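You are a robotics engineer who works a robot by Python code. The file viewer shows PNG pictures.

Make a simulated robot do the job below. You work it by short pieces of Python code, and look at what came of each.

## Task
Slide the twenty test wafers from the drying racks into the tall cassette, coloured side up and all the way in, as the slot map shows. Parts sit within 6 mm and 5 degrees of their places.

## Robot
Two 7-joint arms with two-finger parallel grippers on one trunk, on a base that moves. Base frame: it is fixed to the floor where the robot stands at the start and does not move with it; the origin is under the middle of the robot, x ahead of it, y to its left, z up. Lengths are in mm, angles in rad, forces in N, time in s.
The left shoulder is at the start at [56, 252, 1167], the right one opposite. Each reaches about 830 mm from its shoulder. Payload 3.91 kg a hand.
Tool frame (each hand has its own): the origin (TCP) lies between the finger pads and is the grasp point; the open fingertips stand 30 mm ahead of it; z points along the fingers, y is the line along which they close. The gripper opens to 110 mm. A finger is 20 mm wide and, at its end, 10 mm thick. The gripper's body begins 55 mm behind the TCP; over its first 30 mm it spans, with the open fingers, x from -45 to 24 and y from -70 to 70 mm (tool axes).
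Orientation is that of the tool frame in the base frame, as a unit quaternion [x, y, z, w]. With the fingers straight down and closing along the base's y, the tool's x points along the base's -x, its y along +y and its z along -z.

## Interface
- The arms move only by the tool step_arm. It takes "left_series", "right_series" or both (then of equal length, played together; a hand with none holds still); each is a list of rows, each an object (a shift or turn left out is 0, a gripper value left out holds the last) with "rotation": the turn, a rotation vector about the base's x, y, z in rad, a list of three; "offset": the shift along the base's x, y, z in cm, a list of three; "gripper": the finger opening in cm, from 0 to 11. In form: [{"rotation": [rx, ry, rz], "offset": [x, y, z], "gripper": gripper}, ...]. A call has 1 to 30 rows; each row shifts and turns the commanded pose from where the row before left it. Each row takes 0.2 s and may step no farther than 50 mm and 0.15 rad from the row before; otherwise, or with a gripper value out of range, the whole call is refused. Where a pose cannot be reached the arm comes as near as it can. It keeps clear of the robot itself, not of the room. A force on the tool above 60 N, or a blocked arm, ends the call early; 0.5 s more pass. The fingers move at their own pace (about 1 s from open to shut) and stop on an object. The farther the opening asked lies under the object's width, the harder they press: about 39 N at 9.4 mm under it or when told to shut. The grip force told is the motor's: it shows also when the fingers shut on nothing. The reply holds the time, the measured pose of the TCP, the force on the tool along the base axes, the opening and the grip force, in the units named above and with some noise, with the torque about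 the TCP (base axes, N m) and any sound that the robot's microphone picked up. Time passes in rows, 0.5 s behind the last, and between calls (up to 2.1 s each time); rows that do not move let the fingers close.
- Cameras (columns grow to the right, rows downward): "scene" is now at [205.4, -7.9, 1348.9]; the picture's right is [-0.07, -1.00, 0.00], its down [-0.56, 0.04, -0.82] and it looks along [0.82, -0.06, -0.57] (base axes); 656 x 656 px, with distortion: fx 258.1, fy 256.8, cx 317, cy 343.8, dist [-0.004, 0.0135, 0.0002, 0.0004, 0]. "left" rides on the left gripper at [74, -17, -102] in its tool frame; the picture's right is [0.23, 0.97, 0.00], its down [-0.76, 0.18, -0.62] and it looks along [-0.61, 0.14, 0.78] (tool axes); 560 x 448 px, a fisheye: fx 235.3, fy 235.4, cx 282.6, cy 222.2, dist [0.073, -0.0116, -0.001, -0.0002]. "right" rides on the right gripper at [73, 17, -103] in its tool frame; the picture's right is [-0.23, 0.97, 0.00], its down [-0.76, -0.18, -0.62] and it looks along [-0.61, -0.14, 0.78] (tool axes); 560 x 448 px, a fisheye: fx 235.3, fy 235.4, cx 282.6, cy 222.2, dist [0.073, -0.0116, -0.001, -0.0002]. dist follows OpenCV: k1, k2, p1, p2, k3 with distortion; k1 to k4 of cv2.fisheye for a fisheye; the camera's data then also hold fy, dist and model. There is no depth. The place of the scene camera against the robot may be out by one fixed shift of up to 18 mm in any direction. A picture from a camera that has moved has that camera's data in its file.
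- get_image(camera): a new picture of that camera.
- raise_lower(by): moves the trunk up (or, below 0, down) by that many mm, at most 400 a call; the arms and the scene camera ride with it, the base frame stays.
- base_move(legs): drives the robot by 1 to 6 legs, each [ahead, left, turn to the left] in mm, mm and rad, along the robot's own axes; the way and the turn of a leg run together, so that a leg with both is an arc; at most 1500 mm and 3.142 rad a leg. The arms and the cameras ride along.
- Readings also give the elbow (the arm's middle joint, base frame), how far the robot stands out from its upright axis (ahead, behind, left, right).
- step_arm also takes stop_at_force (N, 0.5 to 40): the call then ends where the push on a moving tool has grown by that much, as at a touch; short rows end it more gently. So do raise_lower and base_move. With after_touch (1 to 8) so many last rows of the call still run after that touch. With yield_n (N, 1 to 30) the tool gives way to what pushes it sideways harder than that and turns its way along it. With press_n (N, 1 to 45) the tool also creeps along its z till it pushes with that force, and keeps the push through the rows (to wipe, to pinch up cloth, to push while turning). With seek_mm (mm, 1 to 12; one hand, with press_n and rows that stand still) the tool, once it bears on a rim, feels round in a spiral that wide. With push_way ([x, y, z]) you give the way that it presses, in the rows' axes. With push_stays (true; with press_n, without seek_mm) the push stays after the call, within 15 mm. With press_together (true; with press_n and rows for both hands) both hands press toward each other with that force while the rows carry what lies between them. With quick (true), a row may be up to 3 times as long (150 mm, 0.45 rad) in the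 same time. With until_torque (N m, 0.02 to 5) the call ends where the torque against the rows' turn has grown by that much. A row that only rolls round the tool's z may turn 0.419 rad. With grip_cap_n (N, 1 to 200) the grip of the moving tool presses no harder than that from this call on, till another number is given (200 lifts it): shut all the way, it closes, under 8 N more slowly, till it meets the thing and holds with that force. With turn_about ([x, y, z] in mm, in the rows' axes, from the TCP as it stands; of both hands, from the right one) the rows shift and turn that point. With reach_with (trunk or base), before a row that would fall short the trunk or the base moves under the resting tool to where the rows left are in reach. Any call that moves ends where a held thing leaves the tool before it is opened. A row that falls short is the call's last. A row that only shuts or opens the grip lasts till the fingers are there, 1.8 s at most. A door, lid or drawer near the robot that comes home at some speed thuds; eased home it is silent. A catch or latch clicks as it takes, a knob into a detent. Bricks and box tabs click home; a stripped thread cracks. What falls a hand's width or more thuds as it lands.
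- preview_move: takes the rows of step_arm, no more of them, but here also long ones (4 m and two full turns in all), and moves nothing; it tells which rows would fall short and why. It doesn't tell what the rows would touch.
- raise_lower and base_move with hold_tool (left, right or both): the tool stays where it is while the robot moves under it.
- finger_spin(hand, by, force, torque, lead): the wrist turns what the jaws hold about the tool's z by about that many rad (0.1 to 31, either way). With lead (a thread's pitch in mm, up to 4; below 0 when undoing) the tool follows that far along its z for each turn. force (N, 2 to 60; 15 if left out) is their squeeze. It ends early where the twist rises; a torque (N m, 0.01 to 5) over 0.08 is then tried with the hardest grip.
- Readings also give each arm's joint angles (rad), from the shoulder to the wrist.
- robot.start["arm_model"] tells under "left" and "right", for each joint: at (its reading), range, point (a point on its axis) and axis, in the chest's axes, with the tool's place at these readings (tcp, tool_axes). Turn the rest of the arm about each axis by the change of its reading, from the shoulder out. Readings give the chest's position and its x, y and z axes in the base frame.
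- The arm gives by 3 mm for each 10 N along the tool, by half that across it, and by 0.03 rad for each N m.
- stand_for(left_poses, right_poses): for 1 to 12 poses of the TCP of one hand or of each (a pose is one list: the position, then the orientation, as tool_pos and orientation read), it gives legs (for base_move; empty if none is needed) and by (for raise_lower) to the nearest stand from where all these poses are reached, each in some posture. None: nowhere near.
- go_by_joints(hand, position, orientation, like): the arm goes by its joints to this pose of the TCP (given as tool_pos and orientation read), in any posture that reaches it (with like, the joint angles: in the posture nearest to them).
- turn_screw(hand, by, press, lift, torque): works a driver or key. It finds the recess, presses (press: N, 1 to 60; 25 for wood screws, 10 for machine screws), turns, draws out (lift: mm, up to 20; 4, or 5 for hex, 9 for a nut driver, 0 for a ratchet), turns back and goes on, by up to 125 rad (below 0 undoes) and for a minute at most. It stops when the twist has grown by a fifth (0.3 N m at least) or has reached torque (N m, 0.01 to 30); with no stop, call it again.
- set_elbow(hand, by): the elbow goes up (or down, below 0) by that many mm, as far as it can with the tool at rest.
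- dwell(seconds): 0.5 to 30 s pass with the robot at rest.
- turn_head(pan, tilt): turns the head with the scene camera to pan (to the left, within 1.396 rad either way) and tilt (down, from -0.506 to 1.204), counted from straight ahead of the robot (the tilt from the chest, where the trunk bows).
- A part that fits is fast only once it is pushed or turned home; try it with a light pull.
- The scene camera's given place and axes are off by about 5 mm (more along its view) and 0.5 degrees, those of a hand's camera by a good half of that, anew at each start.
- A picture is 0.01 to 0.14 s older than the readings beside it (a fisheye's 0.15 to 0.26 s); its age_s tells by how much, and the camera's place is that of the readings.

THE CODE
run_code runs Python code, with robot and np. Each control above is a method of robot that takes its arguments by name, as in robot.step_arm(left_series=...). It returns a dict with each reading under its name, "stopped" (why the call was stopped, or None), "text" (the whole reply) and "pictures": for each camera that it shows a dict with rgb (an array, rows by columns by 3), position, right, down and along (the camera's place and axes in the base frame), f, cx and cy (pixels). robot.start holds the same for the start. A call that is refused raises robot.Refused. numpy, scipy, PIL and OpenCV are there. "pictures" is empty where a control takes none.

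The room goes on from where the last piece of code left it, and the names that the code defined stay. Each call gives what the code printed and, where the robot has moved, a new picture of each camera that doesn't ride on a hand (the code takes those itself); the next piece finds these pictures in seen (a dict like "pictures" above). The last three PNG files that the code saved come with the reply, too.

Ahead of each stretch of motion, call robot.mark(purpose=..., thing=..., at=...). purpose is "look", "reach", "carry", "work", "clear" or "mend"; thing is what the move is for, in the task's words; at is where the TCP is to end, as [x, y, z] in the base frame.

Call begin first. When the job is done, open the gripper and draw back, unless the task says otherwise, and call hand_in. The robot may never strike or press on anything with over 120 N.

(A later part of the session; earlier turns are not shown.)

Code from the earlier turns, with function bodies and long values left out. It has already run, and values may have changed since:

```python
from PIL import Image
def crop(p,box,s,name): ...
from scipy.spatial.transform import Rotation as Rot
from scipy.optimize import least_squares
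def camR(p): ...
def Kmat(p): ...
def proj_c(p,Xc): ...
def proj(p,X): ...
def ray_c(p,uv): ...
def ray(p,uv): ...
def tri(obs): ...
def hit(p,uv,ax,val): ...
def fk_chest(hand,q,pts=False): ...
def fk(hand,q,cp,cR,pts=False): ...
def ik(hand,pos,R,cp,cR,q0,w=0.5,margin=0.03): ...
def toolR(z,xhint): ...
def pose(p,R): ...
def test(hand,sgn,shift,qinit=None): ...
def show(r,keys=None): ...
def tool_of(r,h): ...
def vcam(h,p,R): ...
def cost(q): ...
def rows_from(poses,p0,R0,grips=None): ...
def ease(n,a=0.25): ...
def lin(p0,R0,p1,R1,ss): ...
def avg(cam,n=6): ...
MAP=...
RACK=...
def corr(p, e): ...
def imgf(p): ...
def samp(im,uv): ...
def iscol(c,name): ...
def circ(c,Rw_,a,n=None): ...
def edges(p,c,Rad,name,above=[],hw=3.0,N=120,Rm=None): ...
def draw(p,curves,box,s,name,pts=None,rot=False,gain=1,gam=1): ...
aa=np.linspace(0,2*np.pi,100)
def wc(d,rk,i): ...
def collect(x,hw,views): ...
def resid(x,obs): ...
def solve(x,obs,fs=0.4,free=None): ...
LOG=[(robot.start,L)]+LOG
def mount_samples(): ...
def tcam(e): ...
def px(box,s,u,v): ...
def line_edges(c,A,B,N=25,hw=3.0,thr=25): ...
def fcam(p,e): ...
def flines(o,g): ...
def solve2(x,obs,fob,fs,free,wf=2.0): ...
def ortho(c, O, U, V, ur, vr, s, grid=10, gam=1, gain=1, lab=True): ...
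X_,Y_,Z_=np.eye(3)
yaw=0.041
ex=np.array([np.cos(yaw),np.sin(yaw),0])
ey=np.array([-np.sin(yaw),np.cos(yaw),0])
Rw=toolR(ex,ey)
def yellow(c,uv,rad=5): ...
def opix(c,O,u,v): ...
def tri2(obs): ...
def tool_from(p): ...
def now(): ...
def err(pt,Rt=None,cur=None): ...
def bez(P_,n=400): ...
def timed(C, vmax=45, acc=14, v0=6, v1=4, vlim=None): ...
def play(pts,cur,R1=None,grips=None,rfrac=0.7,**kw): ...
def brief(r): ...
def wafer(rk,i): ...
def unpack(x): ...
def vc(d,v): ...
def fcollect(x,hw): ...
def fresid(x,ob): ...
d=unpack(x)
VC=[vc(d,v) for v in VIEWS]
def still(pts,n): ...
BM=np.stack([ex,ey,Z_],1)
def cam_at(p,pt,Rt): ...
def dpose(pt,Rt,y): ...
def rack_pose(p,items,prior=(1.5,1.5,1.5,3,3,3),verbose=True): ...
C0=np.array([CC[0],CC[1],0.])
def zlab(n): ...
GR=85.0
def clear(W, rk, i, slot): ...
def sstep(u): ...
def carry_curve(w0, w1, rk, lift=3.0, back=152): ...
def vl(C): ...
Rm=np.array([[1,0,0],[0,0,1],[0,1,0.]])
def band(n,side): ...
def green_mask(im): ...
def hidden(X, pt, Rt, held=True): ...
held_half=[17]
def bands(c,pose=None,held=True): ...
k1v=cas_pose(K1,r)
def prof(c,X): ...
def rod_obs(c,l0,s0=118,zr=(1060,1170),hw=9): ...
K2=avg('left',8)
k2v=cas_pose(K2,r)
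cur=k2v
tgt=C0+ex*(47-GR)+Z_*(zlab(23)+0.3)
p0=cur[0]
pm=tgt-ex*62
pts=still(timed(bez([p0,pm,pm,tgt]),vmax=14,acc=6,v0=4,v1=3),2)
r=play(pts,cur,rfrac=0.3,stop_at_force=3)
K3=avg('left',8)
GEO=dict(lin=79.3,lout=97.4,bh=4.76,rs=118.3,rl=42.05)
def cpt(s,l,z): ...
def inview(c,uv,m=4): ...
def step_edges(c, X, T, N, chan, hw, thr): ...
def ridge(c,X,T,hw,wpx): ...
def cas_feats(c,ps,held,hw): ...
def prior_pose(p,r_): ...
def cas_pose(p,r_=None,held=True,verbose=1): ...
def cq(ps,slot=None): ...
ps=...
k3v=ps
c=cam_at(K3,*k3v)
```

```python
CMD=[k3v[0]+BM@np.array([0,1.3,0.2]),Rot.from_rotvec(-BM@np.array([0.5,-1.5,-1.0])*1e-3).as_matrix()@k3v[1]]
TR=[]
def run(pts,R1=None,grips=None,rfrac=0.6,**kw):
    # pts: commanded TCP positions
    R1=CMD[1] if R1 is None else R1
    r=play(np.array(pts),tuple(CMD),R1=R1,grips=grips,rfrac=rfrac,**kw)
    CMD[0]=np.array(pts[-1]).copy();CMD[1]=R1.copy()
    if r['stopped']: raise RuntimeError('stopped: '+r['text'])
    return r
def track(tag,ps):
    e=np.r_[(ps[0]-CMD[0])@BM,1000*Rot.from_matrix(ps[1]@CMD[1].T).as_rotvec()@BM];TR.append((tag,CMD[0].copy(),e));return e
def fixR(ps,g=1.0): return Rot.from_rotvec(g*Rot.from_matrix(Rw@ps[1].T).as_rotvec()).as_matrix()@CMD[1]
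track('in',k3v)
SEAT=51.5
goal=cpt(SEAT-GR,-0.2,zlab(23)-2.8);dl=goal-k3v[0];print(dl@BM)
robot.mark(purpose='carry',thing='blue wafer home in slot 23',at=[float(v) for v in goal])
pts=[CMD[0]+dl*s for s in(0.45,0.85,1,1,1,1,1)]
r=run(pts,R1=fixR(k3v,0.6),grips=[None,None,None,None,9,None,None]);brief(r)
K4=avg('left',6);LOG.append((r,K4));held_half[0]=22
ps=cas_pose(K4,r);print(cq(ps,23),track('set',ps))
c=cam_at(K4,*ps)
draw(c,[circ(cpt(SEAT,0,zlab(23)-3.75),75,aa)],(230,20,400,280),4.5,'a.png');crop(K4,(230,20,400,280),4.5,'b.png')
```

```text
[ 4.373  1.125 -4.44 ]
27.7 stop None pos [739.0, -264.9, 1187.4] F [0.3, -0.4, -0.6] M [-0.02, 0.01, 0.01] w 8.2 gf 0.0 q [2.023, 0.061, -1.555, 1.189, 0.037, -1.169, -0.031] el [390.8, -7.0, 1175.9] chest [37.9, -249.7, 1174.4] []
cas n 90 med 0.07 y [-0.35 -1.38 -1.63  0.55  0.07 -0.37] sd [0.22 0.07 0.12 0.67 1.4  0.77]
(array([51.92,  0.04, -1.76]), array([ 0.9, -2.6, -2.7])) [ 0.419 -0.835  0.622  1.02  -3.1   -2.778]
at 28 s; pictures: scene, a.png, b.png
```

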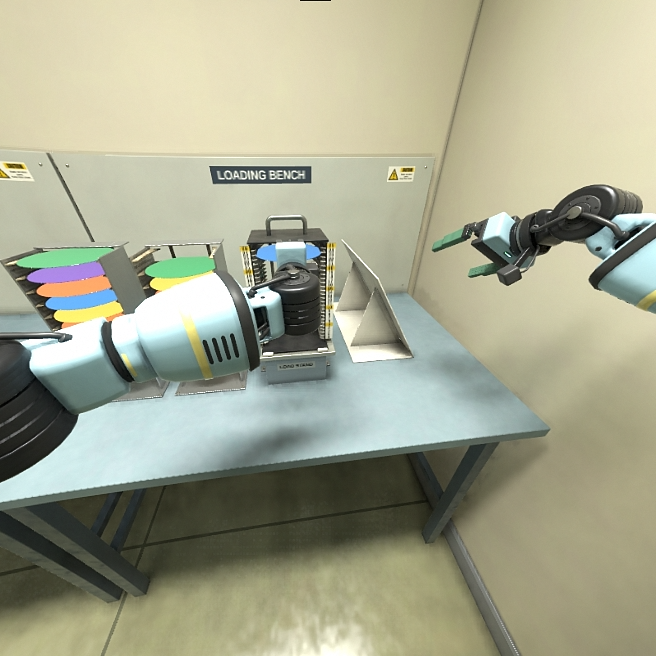

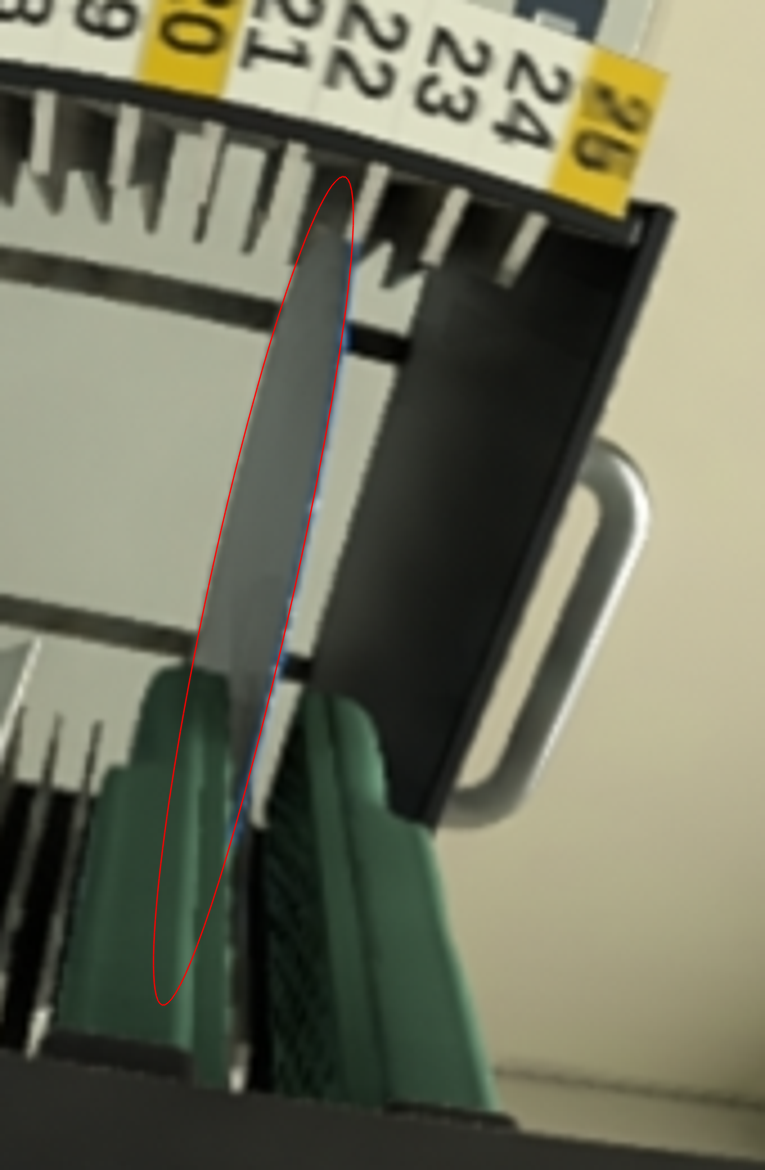

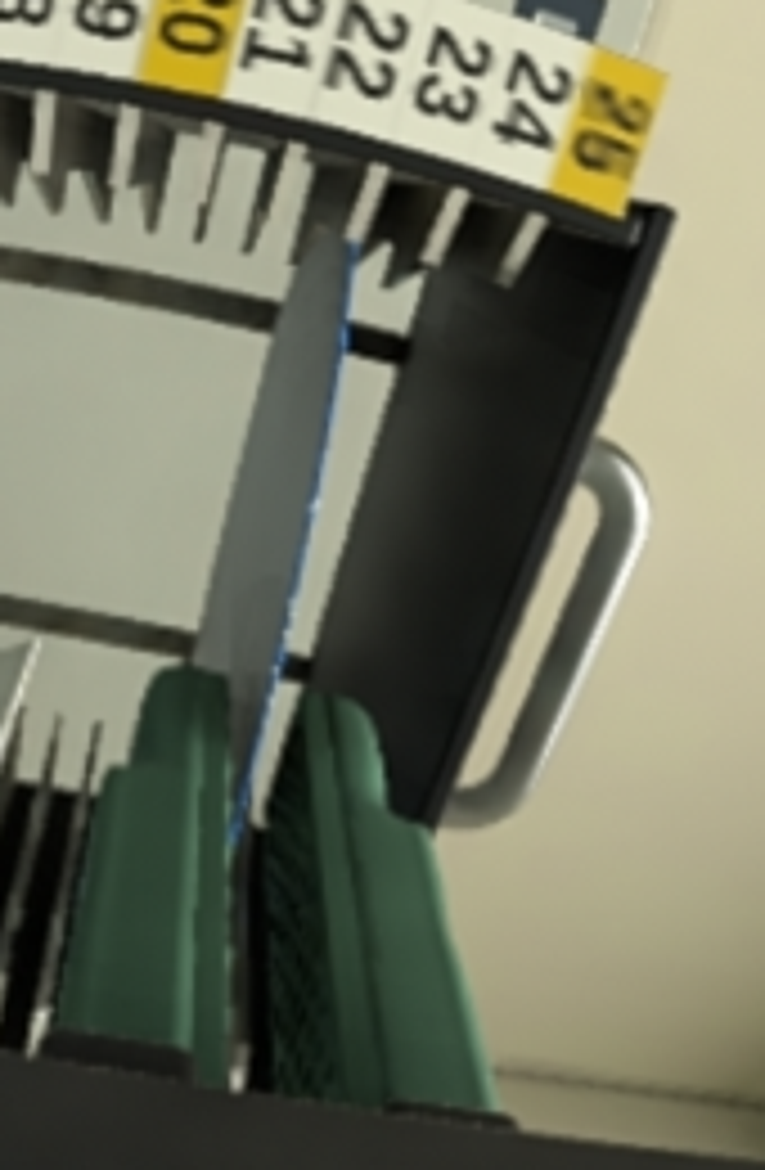

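```python
LEFT={'A':list(range(10)),'B':list(range(1,10))};DONE={23:'blue'}
def reach_curve(p0,p1,straight0=26,straight1=30,sback=-88):
    a=p0-ex*straight0;b=p1-ex*straight1;s_a=(a-C0)@ex;s_b=(b-C0)@ex;sm=min(sback,s_a-12,s_b-12);dy=(p1-p0)@ey
    m=a+ex*(sm-s_a)+ey*dy/2
    c1=bez([a,a+ex*(sm-s_a)*0.9,m-ey*dy/2*0.8,m],150);c2=bez([m,m+ey*dy/2*0.8,b+ex*(sm-s_b)*0.9,b],150)
    C=np.vstack([np.linspace(p0,a,30),c1,c2,np.linspace(b,p1,30)])
    s=np.r_[0,np.cumsum(np.linalg.norm(np.diff(C[:,:2],axis=0),axis=1))];sa=straight0+6;sb=s[-1]-straight1-10
    u=np.clip((s-sa)/(sb-sa),0,1);C[:,2]=p0[2]+(p1[2]-p0[2])*(0.5*u+0.5*sstep(u))
    return C
def offs(tag,p,default=(0,0,0)):
    # learnt tracking offset near p
    L_=[(q,e) for t,q,e in TR if t==tag]
    if not L_: return BM@np.array(default,float)
    w=np.array([np.exp(-(np.linalg.norm(q-p)/120)**2)+0.02 for q,e in L_]);E=np.array([e[:3] for q,e in L_])
    return BM@((w@E+0.4*np.array(default))/(w.sum()+0.4))
def nm(rk,i): return '%s wafer in the %s drying rack'%(RACK[rk][i],{'A':'left','B':'right'}[rk])
def rack_items(rk): return [(rk,j) for j in LEFT[rk]]
def reach(rk,i,straight0=26,sback=-88):
    goal=wafer(rk,i)-ex*GR+Z_*0.3;p1=goal-offs('rack'+rk,goal,(0,0,0.5));p0=CMD[0].copy()
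    C=reach_curve(p0,p1,straight0=straight0,sback=sback)
    def vl(C): return np.minimum(18+0.45*np.maximum(np.linalg.norm(C-p0,axis=1)-25,0),14+0.45*np.maximum(np.linalg.norm(C-p1,axis=1)-25,0))
    pts=still(timed(C,vmax=48,acc=12,v0=5,v1=3,vlim=vl),2)
    robot.mark(purpose='reach',thing=nm(rk,i),at=[float(v) for v in goal])
    g=[None,None]+[13]*(len(pts)-2)
    r=run(pts,grips=g);brief(r);return r,goal
C=reach_curve(CMD[0],wafer('A',0)-ex*GR)
pts=timed(C,vmax=48,acc=12,v0=5,v1=3)
print(robot.preview_move(left_series=rows_from([(p,CMD[1]) for p in pts],*CMD))['text'])
r,goal=reach('A',0)
G1=avg('left',4);ps=rack_pose(G1,rack_items('A'));print(err(goal,cur=ps),track('rackA',ps))
draw(cam_at(G1,*ps),[circ(wafer('A',i)+Z_*0.35,75,aa) for i in range(5)],(0,0,400,280),3.4,'a.png')
S4=avg('scene',4);crop(S4,(230,205,350,325),9,'b.png')
```

```text
every row is in reach
31.9 stop None pos [716.4, 175.6, 1190.9] F [0.0, -0.3, 0.5] M [0.04, -0.02, 0.02] w 13.2 gf 0.1 q [2.039, 1.084, -1.569, 1.557, 0.103, -0.517, -0.094] el [235.9, 282.8, 1175.2] chest [37.3, -248.9, 1175.3] []
n 368 med 0.095 y [ 0.38 -1.25 -1.26  2.01  1.48 -0.48] sd [0.09 0.26 0.05 0.64 0.57 2.96]
(array([-0.034,  1.197, -1.188]), array([ 1.085,  1.48 , -3.961])) [-0.034  1.197 -0.688  1.228  0.959 -4.089]
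at 32 s; pictures: scene, a.png, b.png
```

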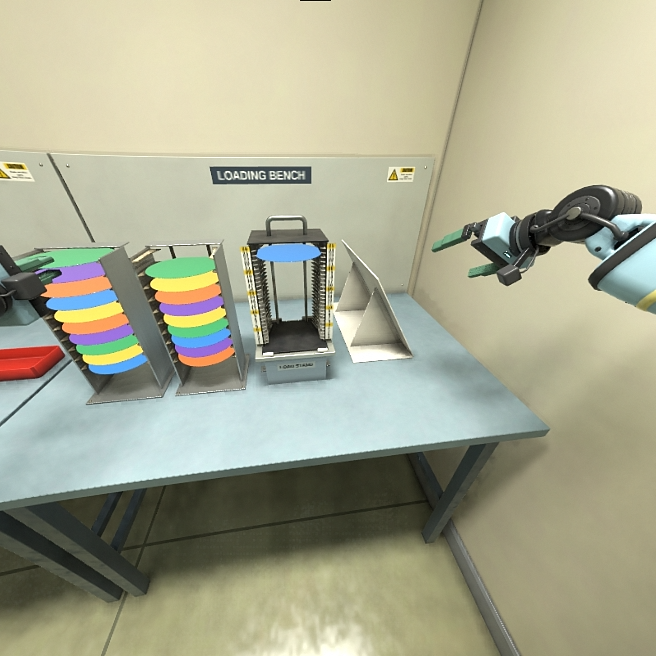

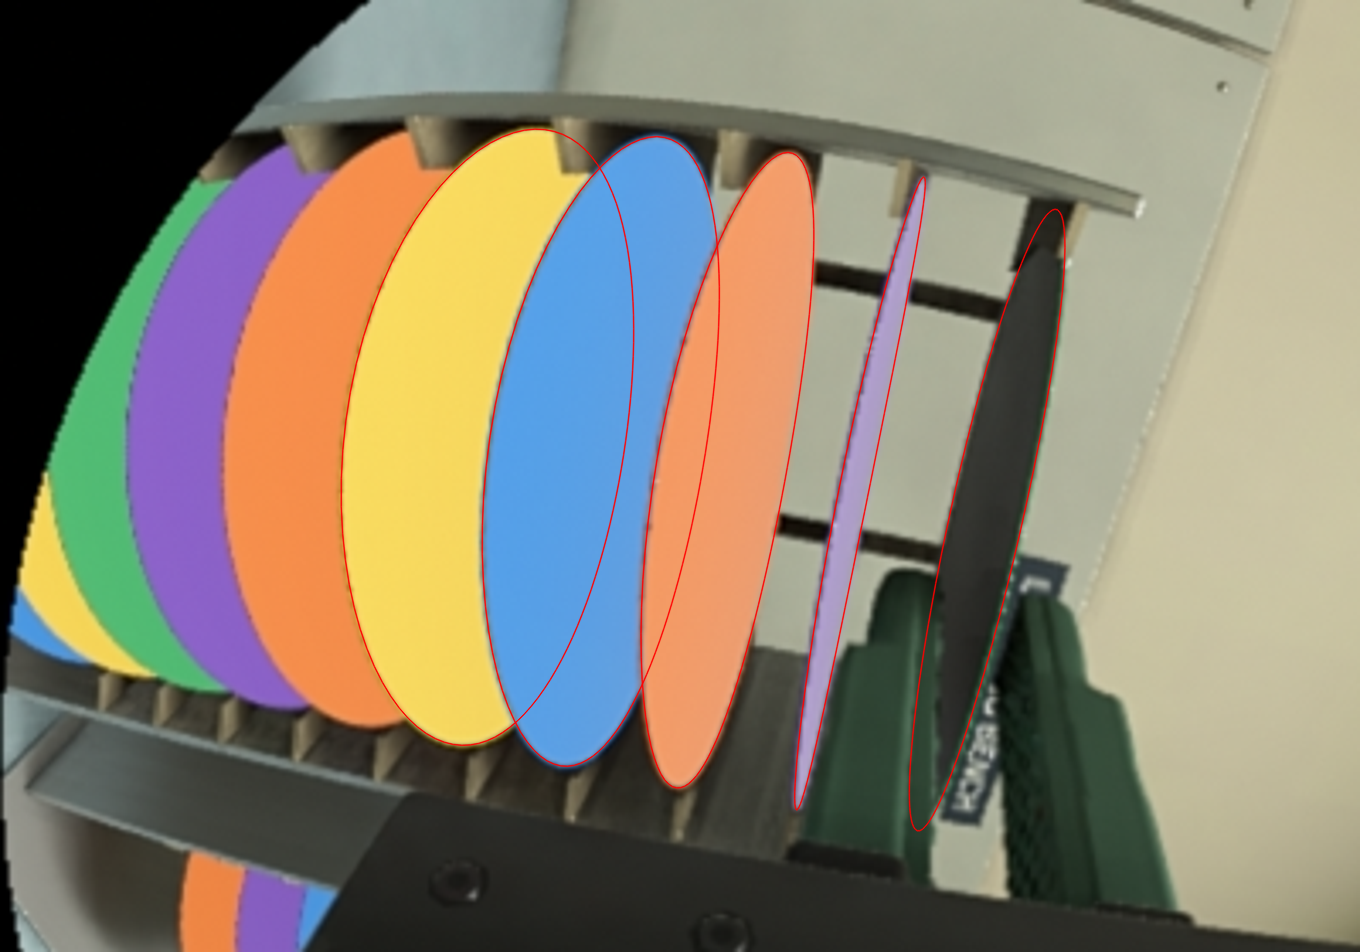

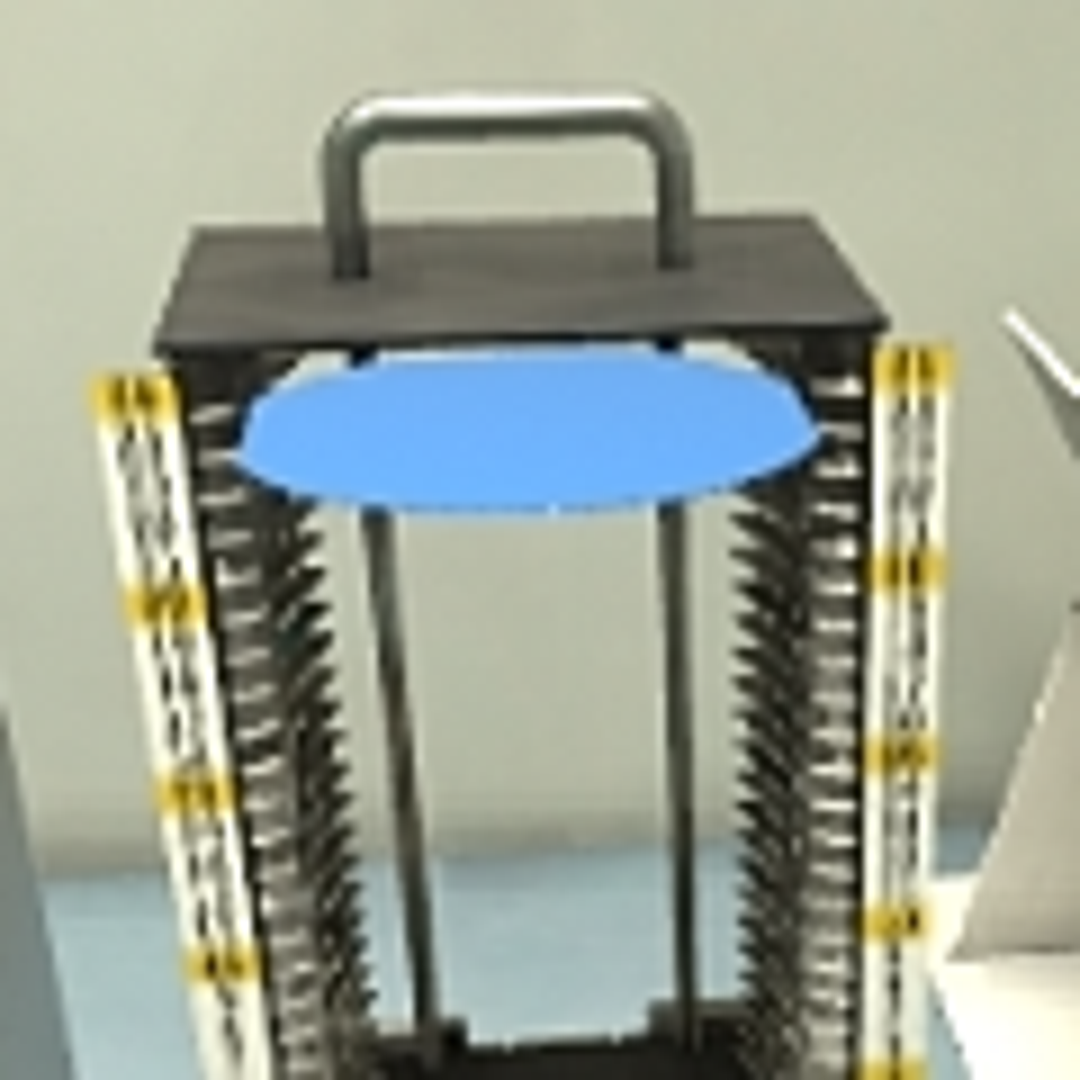

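```python
ST={}
def grasp(rk,i,ps,posef=None):
    goal=wafer(rk,i)-ex*GR+Z_*0.3;dl=goal-ps[0]
    assert np.all(abs(dl@BM)<[4,4,4.5]),dl
    robot.mark(purpose='reach',thing=nm(rk,i),at=[float(v) for v in goal])
    r=run([CMD[0]+dl]*4,grips=[7,0,None,None],grip_cap_n=15);brief(r)
    p=avg('left',4);ps=(posef or (lambda p,r:rack_pose(p,rack_items(rk))))(p,r)
    g=ps[1].T@(wafer(rk,i)-ps[0]);print('in grip',g.round(2),'rot',err(goal,cur=ps)[1].round(1))
    ST.update(g=np.array([g[0],0,g[2]]),ps=ps,rk=rk,i=i,pic=p);LEFT[rk].remove(i);track('grip'+rk,ps)
    return r
def held(ps): return ps[0]+ps[1]@ST['g']
def hq(ps,slot):
    q=(held(ps)-C0)@BM;q[2]-=zlab(slot);return q
def carry(slot,spre=-48):
    rk,i=ST['rk'],ST['i'];assert MAP[slot]==RACK[rk][i] and slot not in DONE
    w0=wafer(rk,i);gw=Rw@ST['g'];w1=cpt(spre,0,zlab(slot)+0.3);wa=cpt(-85,0,zlab(slot)+0.3)
    C=carry_curve(w0,wa,rk,lift=2.5 if i==0 else 4,back=154 if rk=='B' else 162);C=np.vstack([C,np.linspace(wa,w1,30)])
    cl=clear(C[:-30],rk,i,slot);print(cl);assert min(v for k,v in cl.items() if k not in('lat',))>1.5
    def vl(C): return np.minimum(22+0.45*np.maximum(np.linalg.norm(C-w0,axis=1)-60,0),16+0.4*np.maximum(np.linalg.norm(C-w1,axis=1)-30,0))
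    pts=timed(C,vmax=48,acc=10,v0=2,v1=3,vlim=vl)
    o0=CMD[0]-w0;o1=-gw-offs('pre',w1-gw,(0,0,0))
    u=sstep((np.linalg.norm(pts-w0,axis=1)-70)/100)[:,None]
    robot.mark(purpose='carry',thing='%s wafer to slot %d'%(MAP[slot],slot),at=[float(v) for v in w1-gw])
    r=run(still(pts+o0*(1-u)+o1*u,2));brief(r);held_half[0]=17
    p=avg('left',4);ps=cas_pose(p,r);ST.update(ps=ps,slot=slot,pic=p)
    print('pre',hq(ps,slot).round(2),err(ps[0],cur=ps)[1].round(1),'track',track('pre',ps).round(2))
    return r
def overlay(name='a.png',box=(180,0,420,260),s=4.6):
    ps=ST['ps'];c=cam_at(ST['pic'],*ps);sl=ST['slot']
    draw(c,[circ(held(ps),75,aa,ps[1]@Rm)]+[cpt(2,s_*np.linspace(67,76.5,5),zlab(sl)+u*4.76) for u in(1,-1) for s_ in(1,-1)],box,s,name)
r=grasp('A',0,ps)
r=carry(22)
overlay();crop(ST['pic'],(180,0,420,260),4.6,'b.png')
```

```text
33.2 stop None pos [716.5, 173.0, 1193.2] F [-0.2, -0.6, 1.1] M [0.02, 0.01, 0.01] w 0.0 gf 37.3 q [2.04, 1.08, -1.569, 1.555, 0.106, -0.518, -0.096] el [240.6, 282.4, 1177.3] chest [37.2, -249.0, 1175.3] []
n 363 med 0.098 y [ 0.86 -0.39 -2.37  0.61  4.91 -0.19] sd [0.1  0.26 0.05 0.65 0.57 2.96]
in grip [ 0.14 -0.31 83.94] rot [ 1.   1.  -2.8]
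{'wallA': 4.5, 'wafA': 126.5, 'lat': 0.1, 'wallB': 36.6, 'wafB': 12.1, 'flange': 31.8, 'cwaf': 33.8}
37.5 stop None pos [640.0, -272.2, 1180.8] F [-1.1, -1.1, 0.3] M [-0.03, 0.04, 0.04] w 0.0 gf 36.8 q [2.025, 0.155, -1.58, 1.625, 0.038, -1.51, 0.005] el [389.3, 23.0, 1180.1] chest [38.2, -247.8, 1175.6] []
cas n 190 med 0.09 y [ 0.94 -0.68 -1.92  1.03  0.81  1.06] sd [0.2  0.14 0.2  0.6  1.26 0.81]
pre [-47.9   -1.58   0.78] [ 1.3 -0.7 -2.6] track [ 0.1  -1.36  0.42  1.49 -1.22 -2.75]
at 38 s; pictures: scene, a.png, b.png
```

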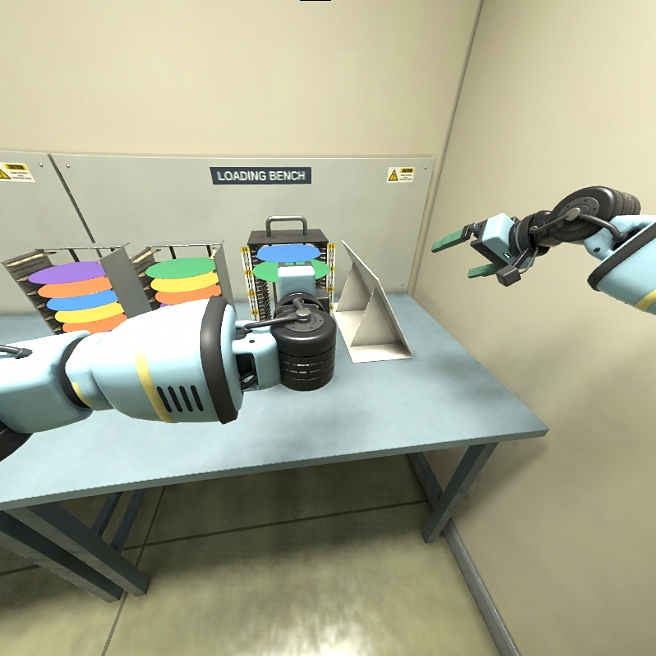

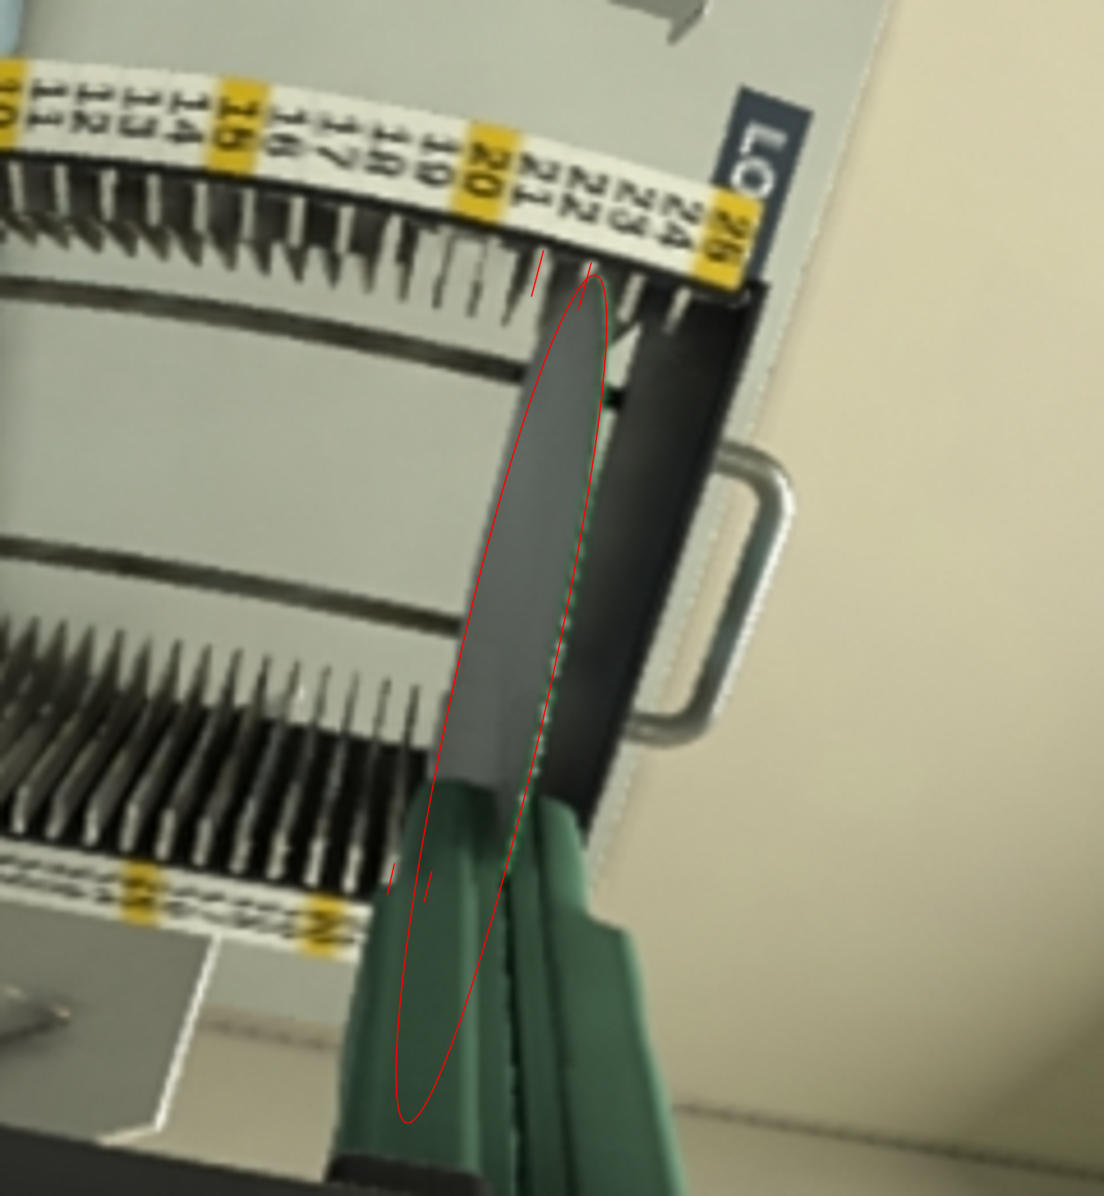

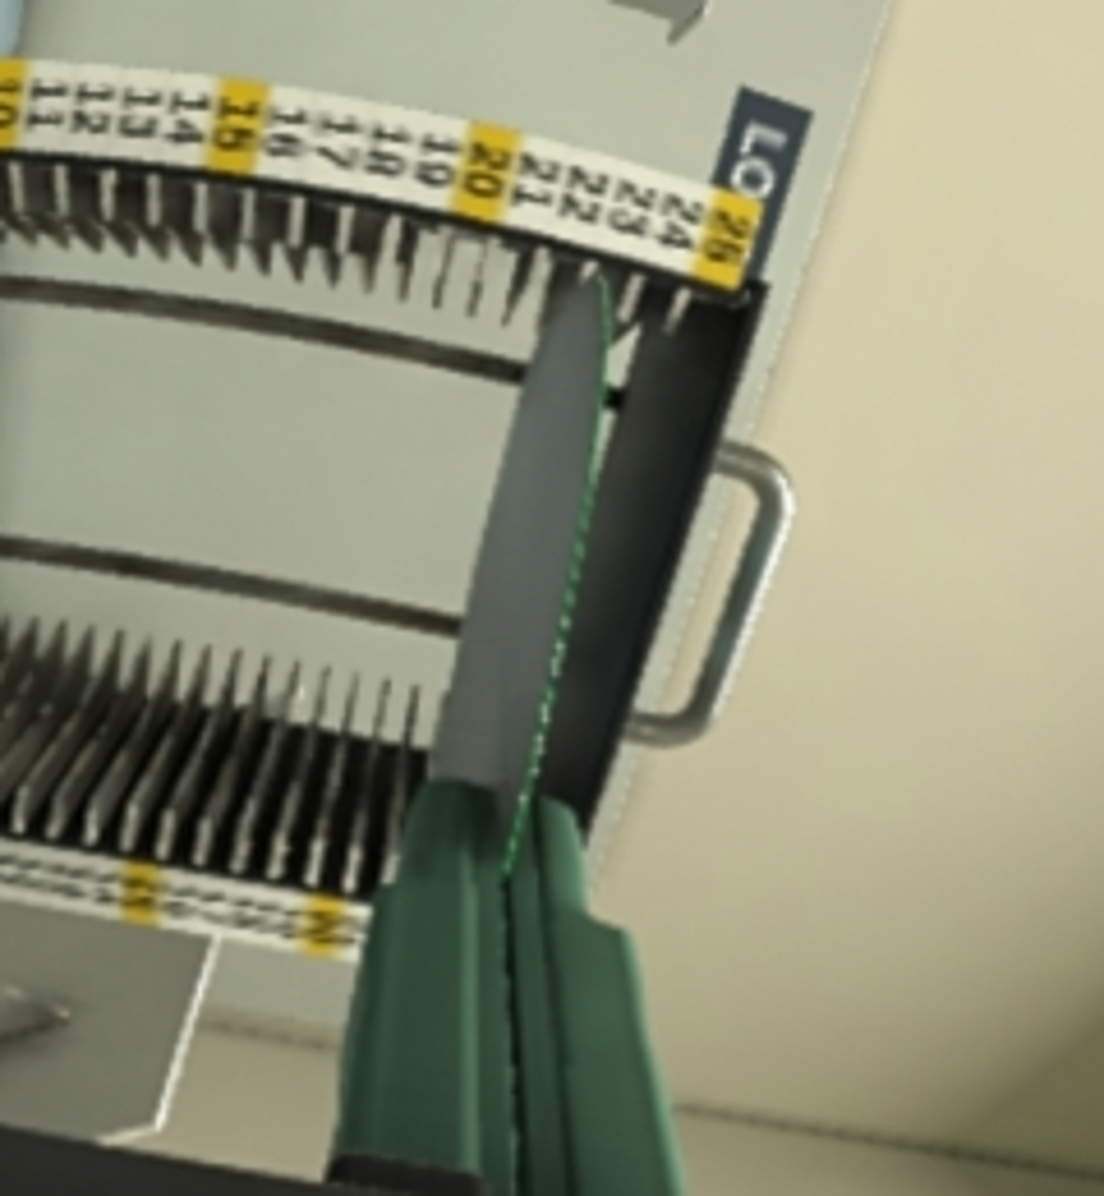

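```python
def insert(s_end,z_end,release,guard=3.5,zc=0.3,vmax=15):
    ps=ST['ps'];slot=ST['slot'];q=hq(ps,slot);assert abs(q[1])<4 and abs(q[2])<4,q
    w0=held(ps);o=CMD[0]-w0;L_=s_end-q[0]
    ss=np.linspace(q[0],s_end,120);u=sstep((ss-q[0])/12);v=sstep((ss-(s_end-16))/16)
    C=cpt(ss,q[1]*(1-u),zlab(slot)+q[2]*(1-u)+zc*u+(z_end-zc)*v)
    pts=timed(C,vmax=vmax,acc=5,v0=3,v1=2)+o
    R1=fixR(ps,0.5)
    robot.mark(purpose='carry',thing='%s wafer into slot %d'%(MAP[slot],slot),at=[float(v) for v in C[-1]-Rw@ST['g']])
    n=len(pts);kw=dict(stop_at_force=guard) if guard else {}
    if release: r=run(still(pts,4),R1=R1,rfrac=0.25,grips=[None]*(n+1)+[9,None,None],**kw);held_half[0]=22
    else: r=run(still(pts,2),R1=R1,rfrac=0.25,**kw)
    brief(r);p=avg('left',4);ps=cas_pose(p,r);ST.update(ps=ps,pic=p)
    print('in',hq(ps,slot).round(2),err(ps[0],cur=ps)[1].round(1),'track',track('in',ps).round(2))
    return r
r=insert(-57.5+ST['g'][2],-2.2,True)
c=cam_at(ST['pic'],*ST['ps'])
draw(c,[circ(cpt(SEAT,0,zlab(23)-3.4),75,aa),circ(cpt(hq(ST['ps'],22)[0],0,zlab(22)-3.4),75,aa)],(230,20,400,280),4.5,'a.png');crop(ST['pic'],(230,20,400,280),4.5,'b.png')
```

```text
41.7 stop None pos [713.1, -265.8, 1177.3] F [0.8, -0.1, 0.8] M [0.01, -0.01, 0.02] w 10.0 gf 0.1 q [2.009, 0.099, -1.583, 1.314, 0.028, -1.255, 0.002] el [391.8, 3.6, 1175.1] chest [36.4, -248.7, 1175.7] []
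cas n 154 med 0.09 y [ 0.53 -0.71 -1.41  0.03  0.21  0.64] sd [0.16 0.08 0.11 0.55 1.13 0.73]
in [27.08  1.65 -2.35] [ 1.   0.3 -2.1] track [ 0.74  0.24  0.35  1.82 -0.61 -3.53]
at 42 s; pictures: scene, a.png, b.png
```

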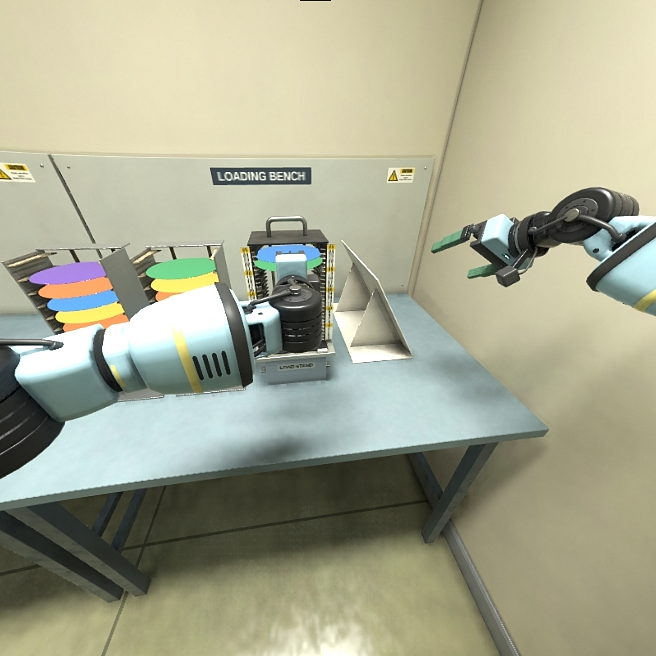

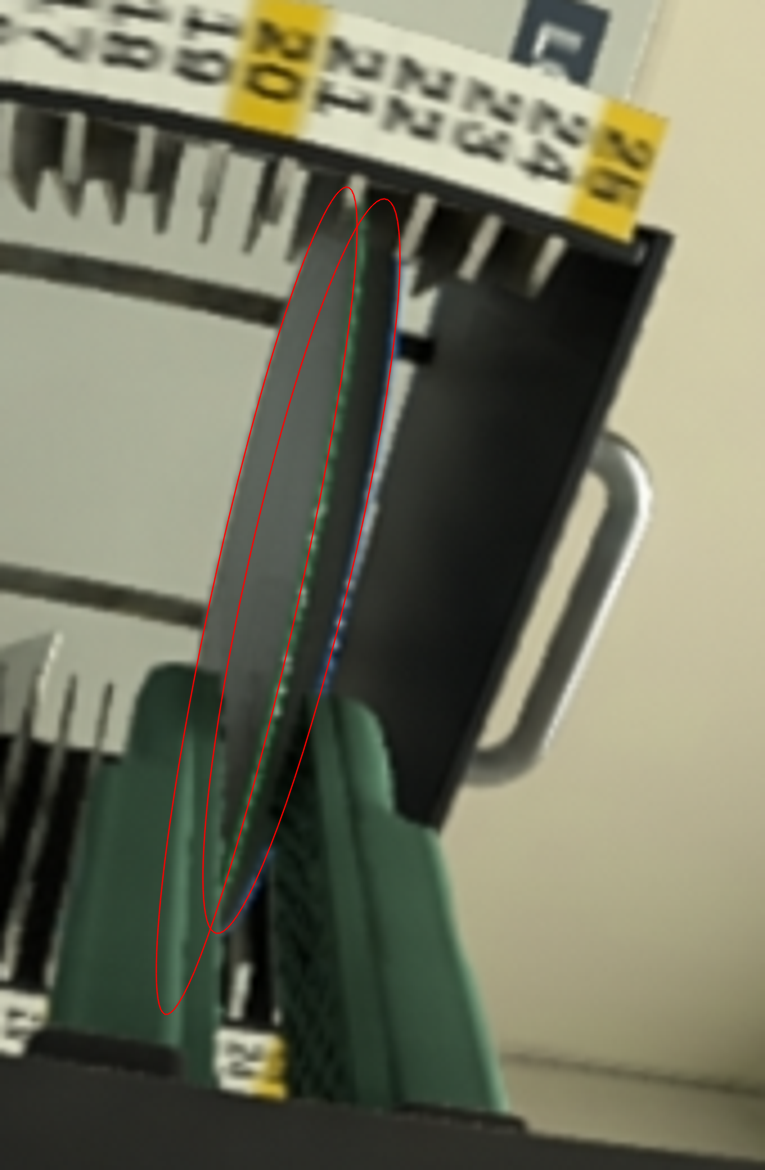

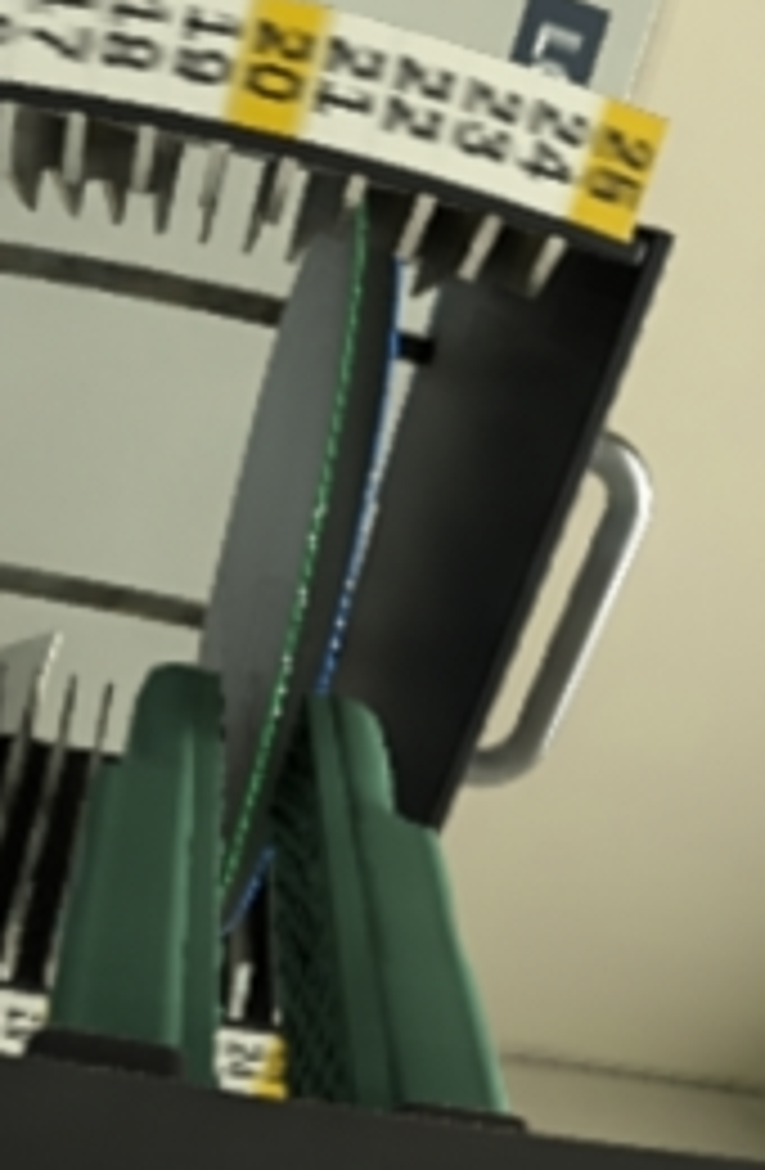

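```python
def mean_off(p,tags=('pre','in','set','push')):
    L_=[(q,e) for t,q,e in TR if t in tags];w=np.array([np.exp(-((q[2]-p[2])/90)**2)+0.03 for q,e in L_]);E=np.array([e[:3] for q,e in L_])
    return BM@((w@E)/(w.sum()+0.5))
TIP=-54.0
def push(width,up=3.7,guard=None):
    ps=ST['ps'];slot=ST['slot'];q=(ps[0]-C0)@BM;sw=hq(ps,slot)[0]-75
    zt=zlab(slot)-3.4+width/2+up;sb=sw-30-4.5
    C=np.vstack([np.linspace(cpt(q[0],q[1],q[2]),cpt(sb+4,q[1]*0.5,q[2]),30),bez([cpt(sb+4,q[1]*0.5,q[2]),cpt(sb-2,0,q[2]),cpt(sb-2,0,zt),cpt(sb+3,0,zt)],60),np.linspace(cpt(sb+3,0,zt),cpt(TIP,0,zt),30)])
    def vl(C):
        s=(C-C0)@ex;return np.where(s<sb+3.5,5,11)
    pts=timed(C,vmax=11,acc=4,v0=4,v1=1.5,vlim=vl)
    e0=ps[0]-CMD[0];e1=0.6*e0+0.4*mean_off(ps[0]);u=np.linspace(0,1,len(pts)+1)[1:,None]
    robot.mark(purpose='work',thing='push the %s wafer all the way into slot %d'%(MAP[slot],slot),at=[float(v) for v in C[-1]])
    r=run(still(pts-e0*(1-u)-e1*u,2),**(dict(stop_at_force=guard) if guard else {}));brief(r)
    p=avg('left',4);ps=cas_pose(p,r,held=False);ST.update(ps=ps,pic=p);q=(ps[0]-C0)@BM
    print('pushed: tip s',round(q[0]+30,2),'l',round(q[1],2),'z over wafer',round(q[2]-zlab(slot)+3.4,2),'track',track('push',ps).round(2))
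    DONE[slot]=MAP[slot];return r
r=push(r['left_gripper_width'])
c=cam_at(ST['pic'],*ST['ps'])
draw(c,[circ(cpt(SEAT,0,zlab(n)-3.4),75,aa) for n in(22,23)],(230,20,400,280),4.5,'a.png');crop(ST['pic'],(230,20,400,280),4.5,'b.png')
```

```text
44.3 stop None pos [716.5, -268.5, 1184.7] F [-2.3, -1.2, -0.7] M [-0.01, 0.04, -0.01] w 10.0 gf 0.2 q [2.033, 0.089, -1.581, 1.295, 0.049, -1.246, -0.009] el [390.0, 0.0, 1180.6] chest [37.6, -249.0, 1173.5] []
cas n 146 med 0.08 y [ 0.43 -1.54 -1.94  0.87  0.11 -0.48] sd [0.16 0.08 0.11 0.54 1.11 0.76]
pushed: tip s -24.74 l -2.15 z over wafer 8.3 track [-0.18 -2.29 -0.08  2.27  0.17 -5.48]
at 44 s; pictures: scene, a.png, b.png
```

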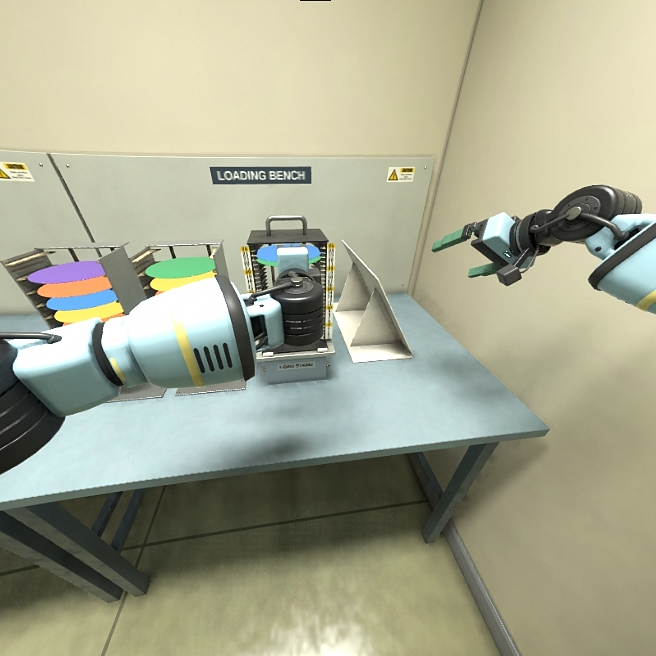

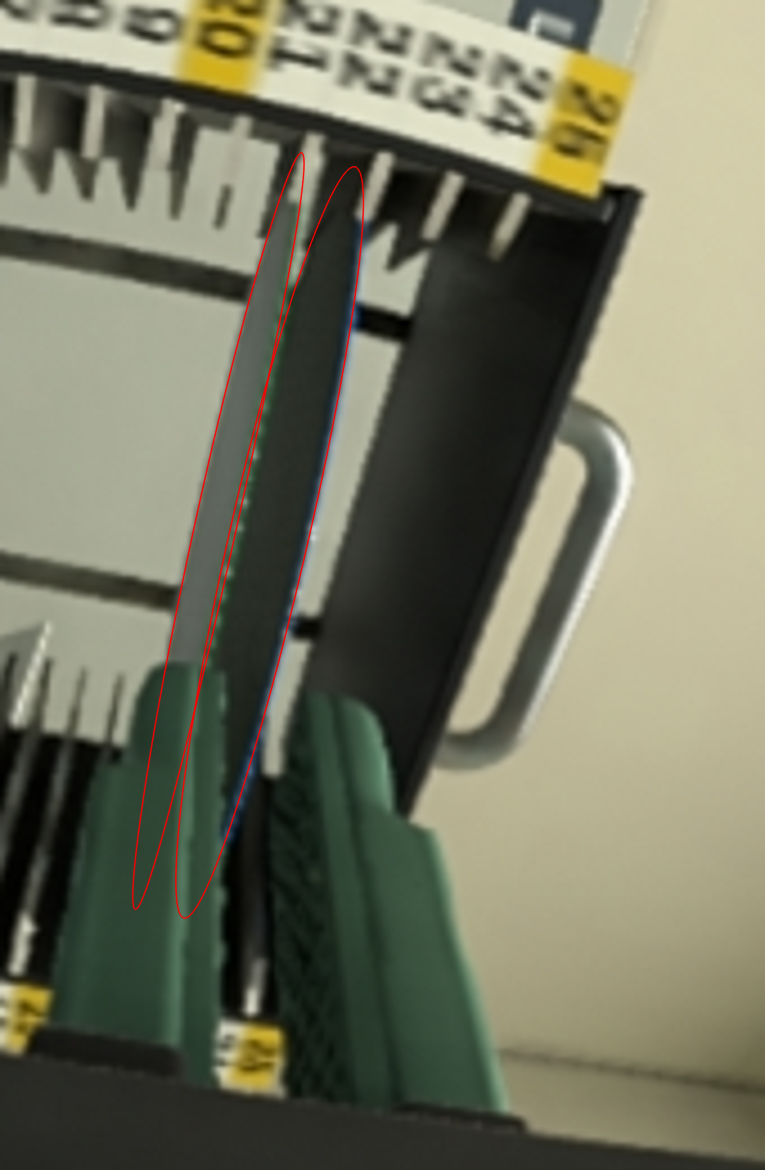

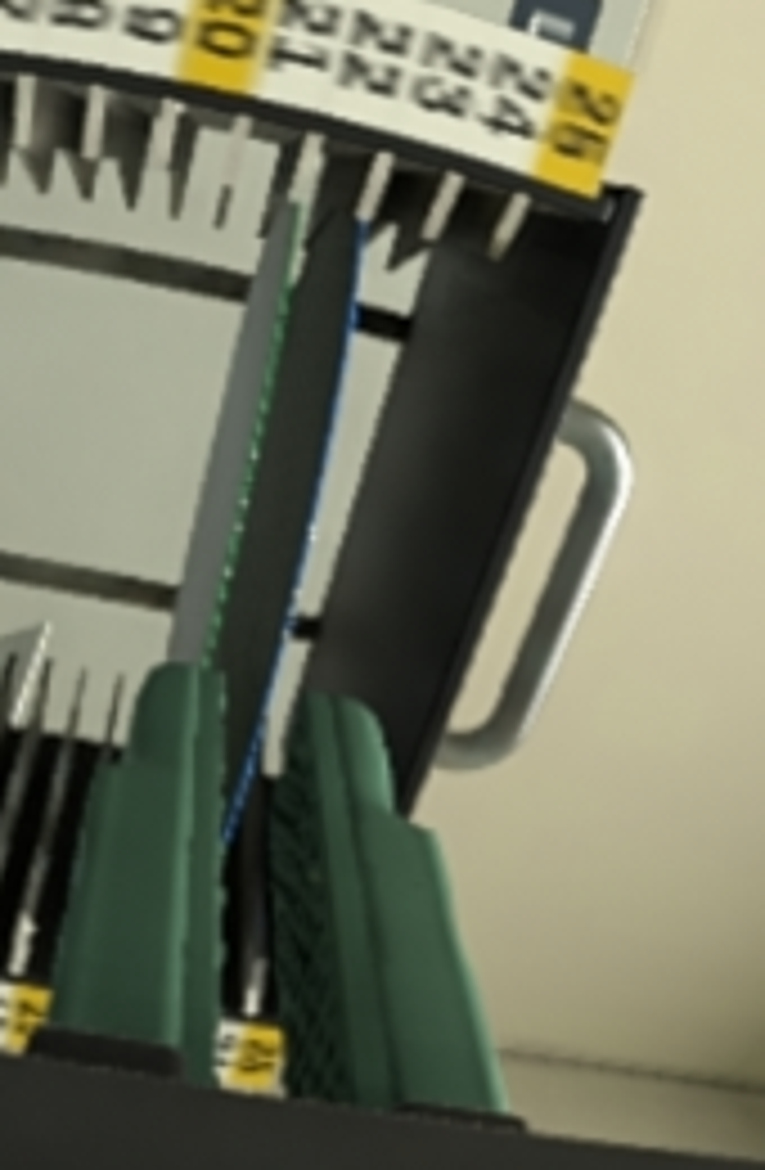

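```python
ES=d['scene'].copy()
def scene_cam(p):
    c0=corr(p,ES);y=np.zeros(6);sc=np.r_[1,1,1,1e-3,1e-3,1e-3]
    for it in range(2):
        B=bands(corr(c0,y*sc));X=np.array([b[2] for b in B]);uv=np.array([b[3] for b in B])
        y=least_squares(lambda y:np.r_[(uv-proj(corr(c0,y*sc),X)).ravel()/0.1,y/np.r_[1,1,1,3,3,3]],y,loss='soft_l1').x
    return corr(c0,y*sc),len(B)
def check(p=None,name=None):
    p=p or avg('scene',4);c,nb=scene_cam(p);out={}
    cs={n:cpt(SEAT,0,zlab(n)-3.05) for n in DONE}
    for n in sorted(DONE):
        y=np.zeros(2)
        for it in range(2):
            cc=cs[n]+ex*y[0]+ey*y[1];a=np.pi+yaw+np.linspace(-0.95,0.95,50);X=circ(cc,75,a);uv=proj(c,X);t=proj(c,circ(cc,75,a+.01))-uv;t/=np.linalg.norm(t,axis=1)[:,None];nn=np.c_[t[:,1],-t[:,0]];nn*=np.sign(nn[:,1:2])
            s=np.linspace(-2,2,33);pr=samp(imgf(c),uv[:,None]+s[None,:,None]*nn[:,None]);ci=pr[:,:2].mean(1);co=pr[:,-2:].mean(1);dd=ci-co;d0=dd-0.8*dd.mean(1,keepdims=True)
            al=((pr-co[:,None])*d0[:,None]).sum(2)/np.maximum((dd*d0).sum(1),1)[:,None];k=np.clip(np.argmax(al<0.5,1),1,32);i=np.arange(len(a))
            off=s[k-1]+(al[i,k-1]-0.5)/np.maximum(al[i,k-1]-al[i,k],1e-3)*(s[1]-s[0]);ok=iscol(ci,DONE[n])&(np.linalg.norm(d0,axis=1)>40)
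            if ok.sum()<15: y=None;break
            U=(uv+off[:,None]*nn)[ok]
            y=least_squares(lambda y:np.r_[(((U-proj(c,circ(cs[n]+ex*y[0]+ey*y[1],75,a[ok])))*nn[ok]).sum(1)-0.08)/0.2,y[1]/1.5],y,loss='soft_l1').x
        out[n]=None if y is None else round(float(SEAT+y[0]),1)
    print('bands',nb,'depth',out)
    if name: crop(p,(235,215,345,365),8,name)
    return out
r,goal=reach('A',1,straight0=10)
G1=avg('left',4);ps=rack_pose(G1,rack_items('A'));print(err(goal,cur=ps),track('rackA',ps))
check(name='b.png')
draw(cam_at(G1,*ps),[circ(wafer('A',i)+Z_*0.35,75,aa) for i in LEFT['A'][:5]],(0,0,400,280),3,'a.png')
```

```text
47.9 stop None pos [714.7, 172.2, 1164.3] F [-0.4, -0.2, 0.3] M [0.02, 0.0, 0.02] w 13.2 gf 0.1 q [1.967, 1.08, -1.562, 1.569, -0.016, -0.538, 0.009] el [240.0, 283.5, 1163.7] chest [37.4, -248.3, 1176.6] []
n 472 med 0.12 y [ 0.72  0.58 -1.01  0.79  2.77  0.14] sd [0.08 0.27 0.04 0.56 0.48 2.96]
(array([-1.366, -0.306, -0.505]), array([1.056, 2.518, 6.336])) [-1.39   0.541 -0.846  1.874  1.652  4.896]
bands 10 depth {22: 50.4, 23: 51.2}
at 48 s; pictures: scene, b.png, a.png
```

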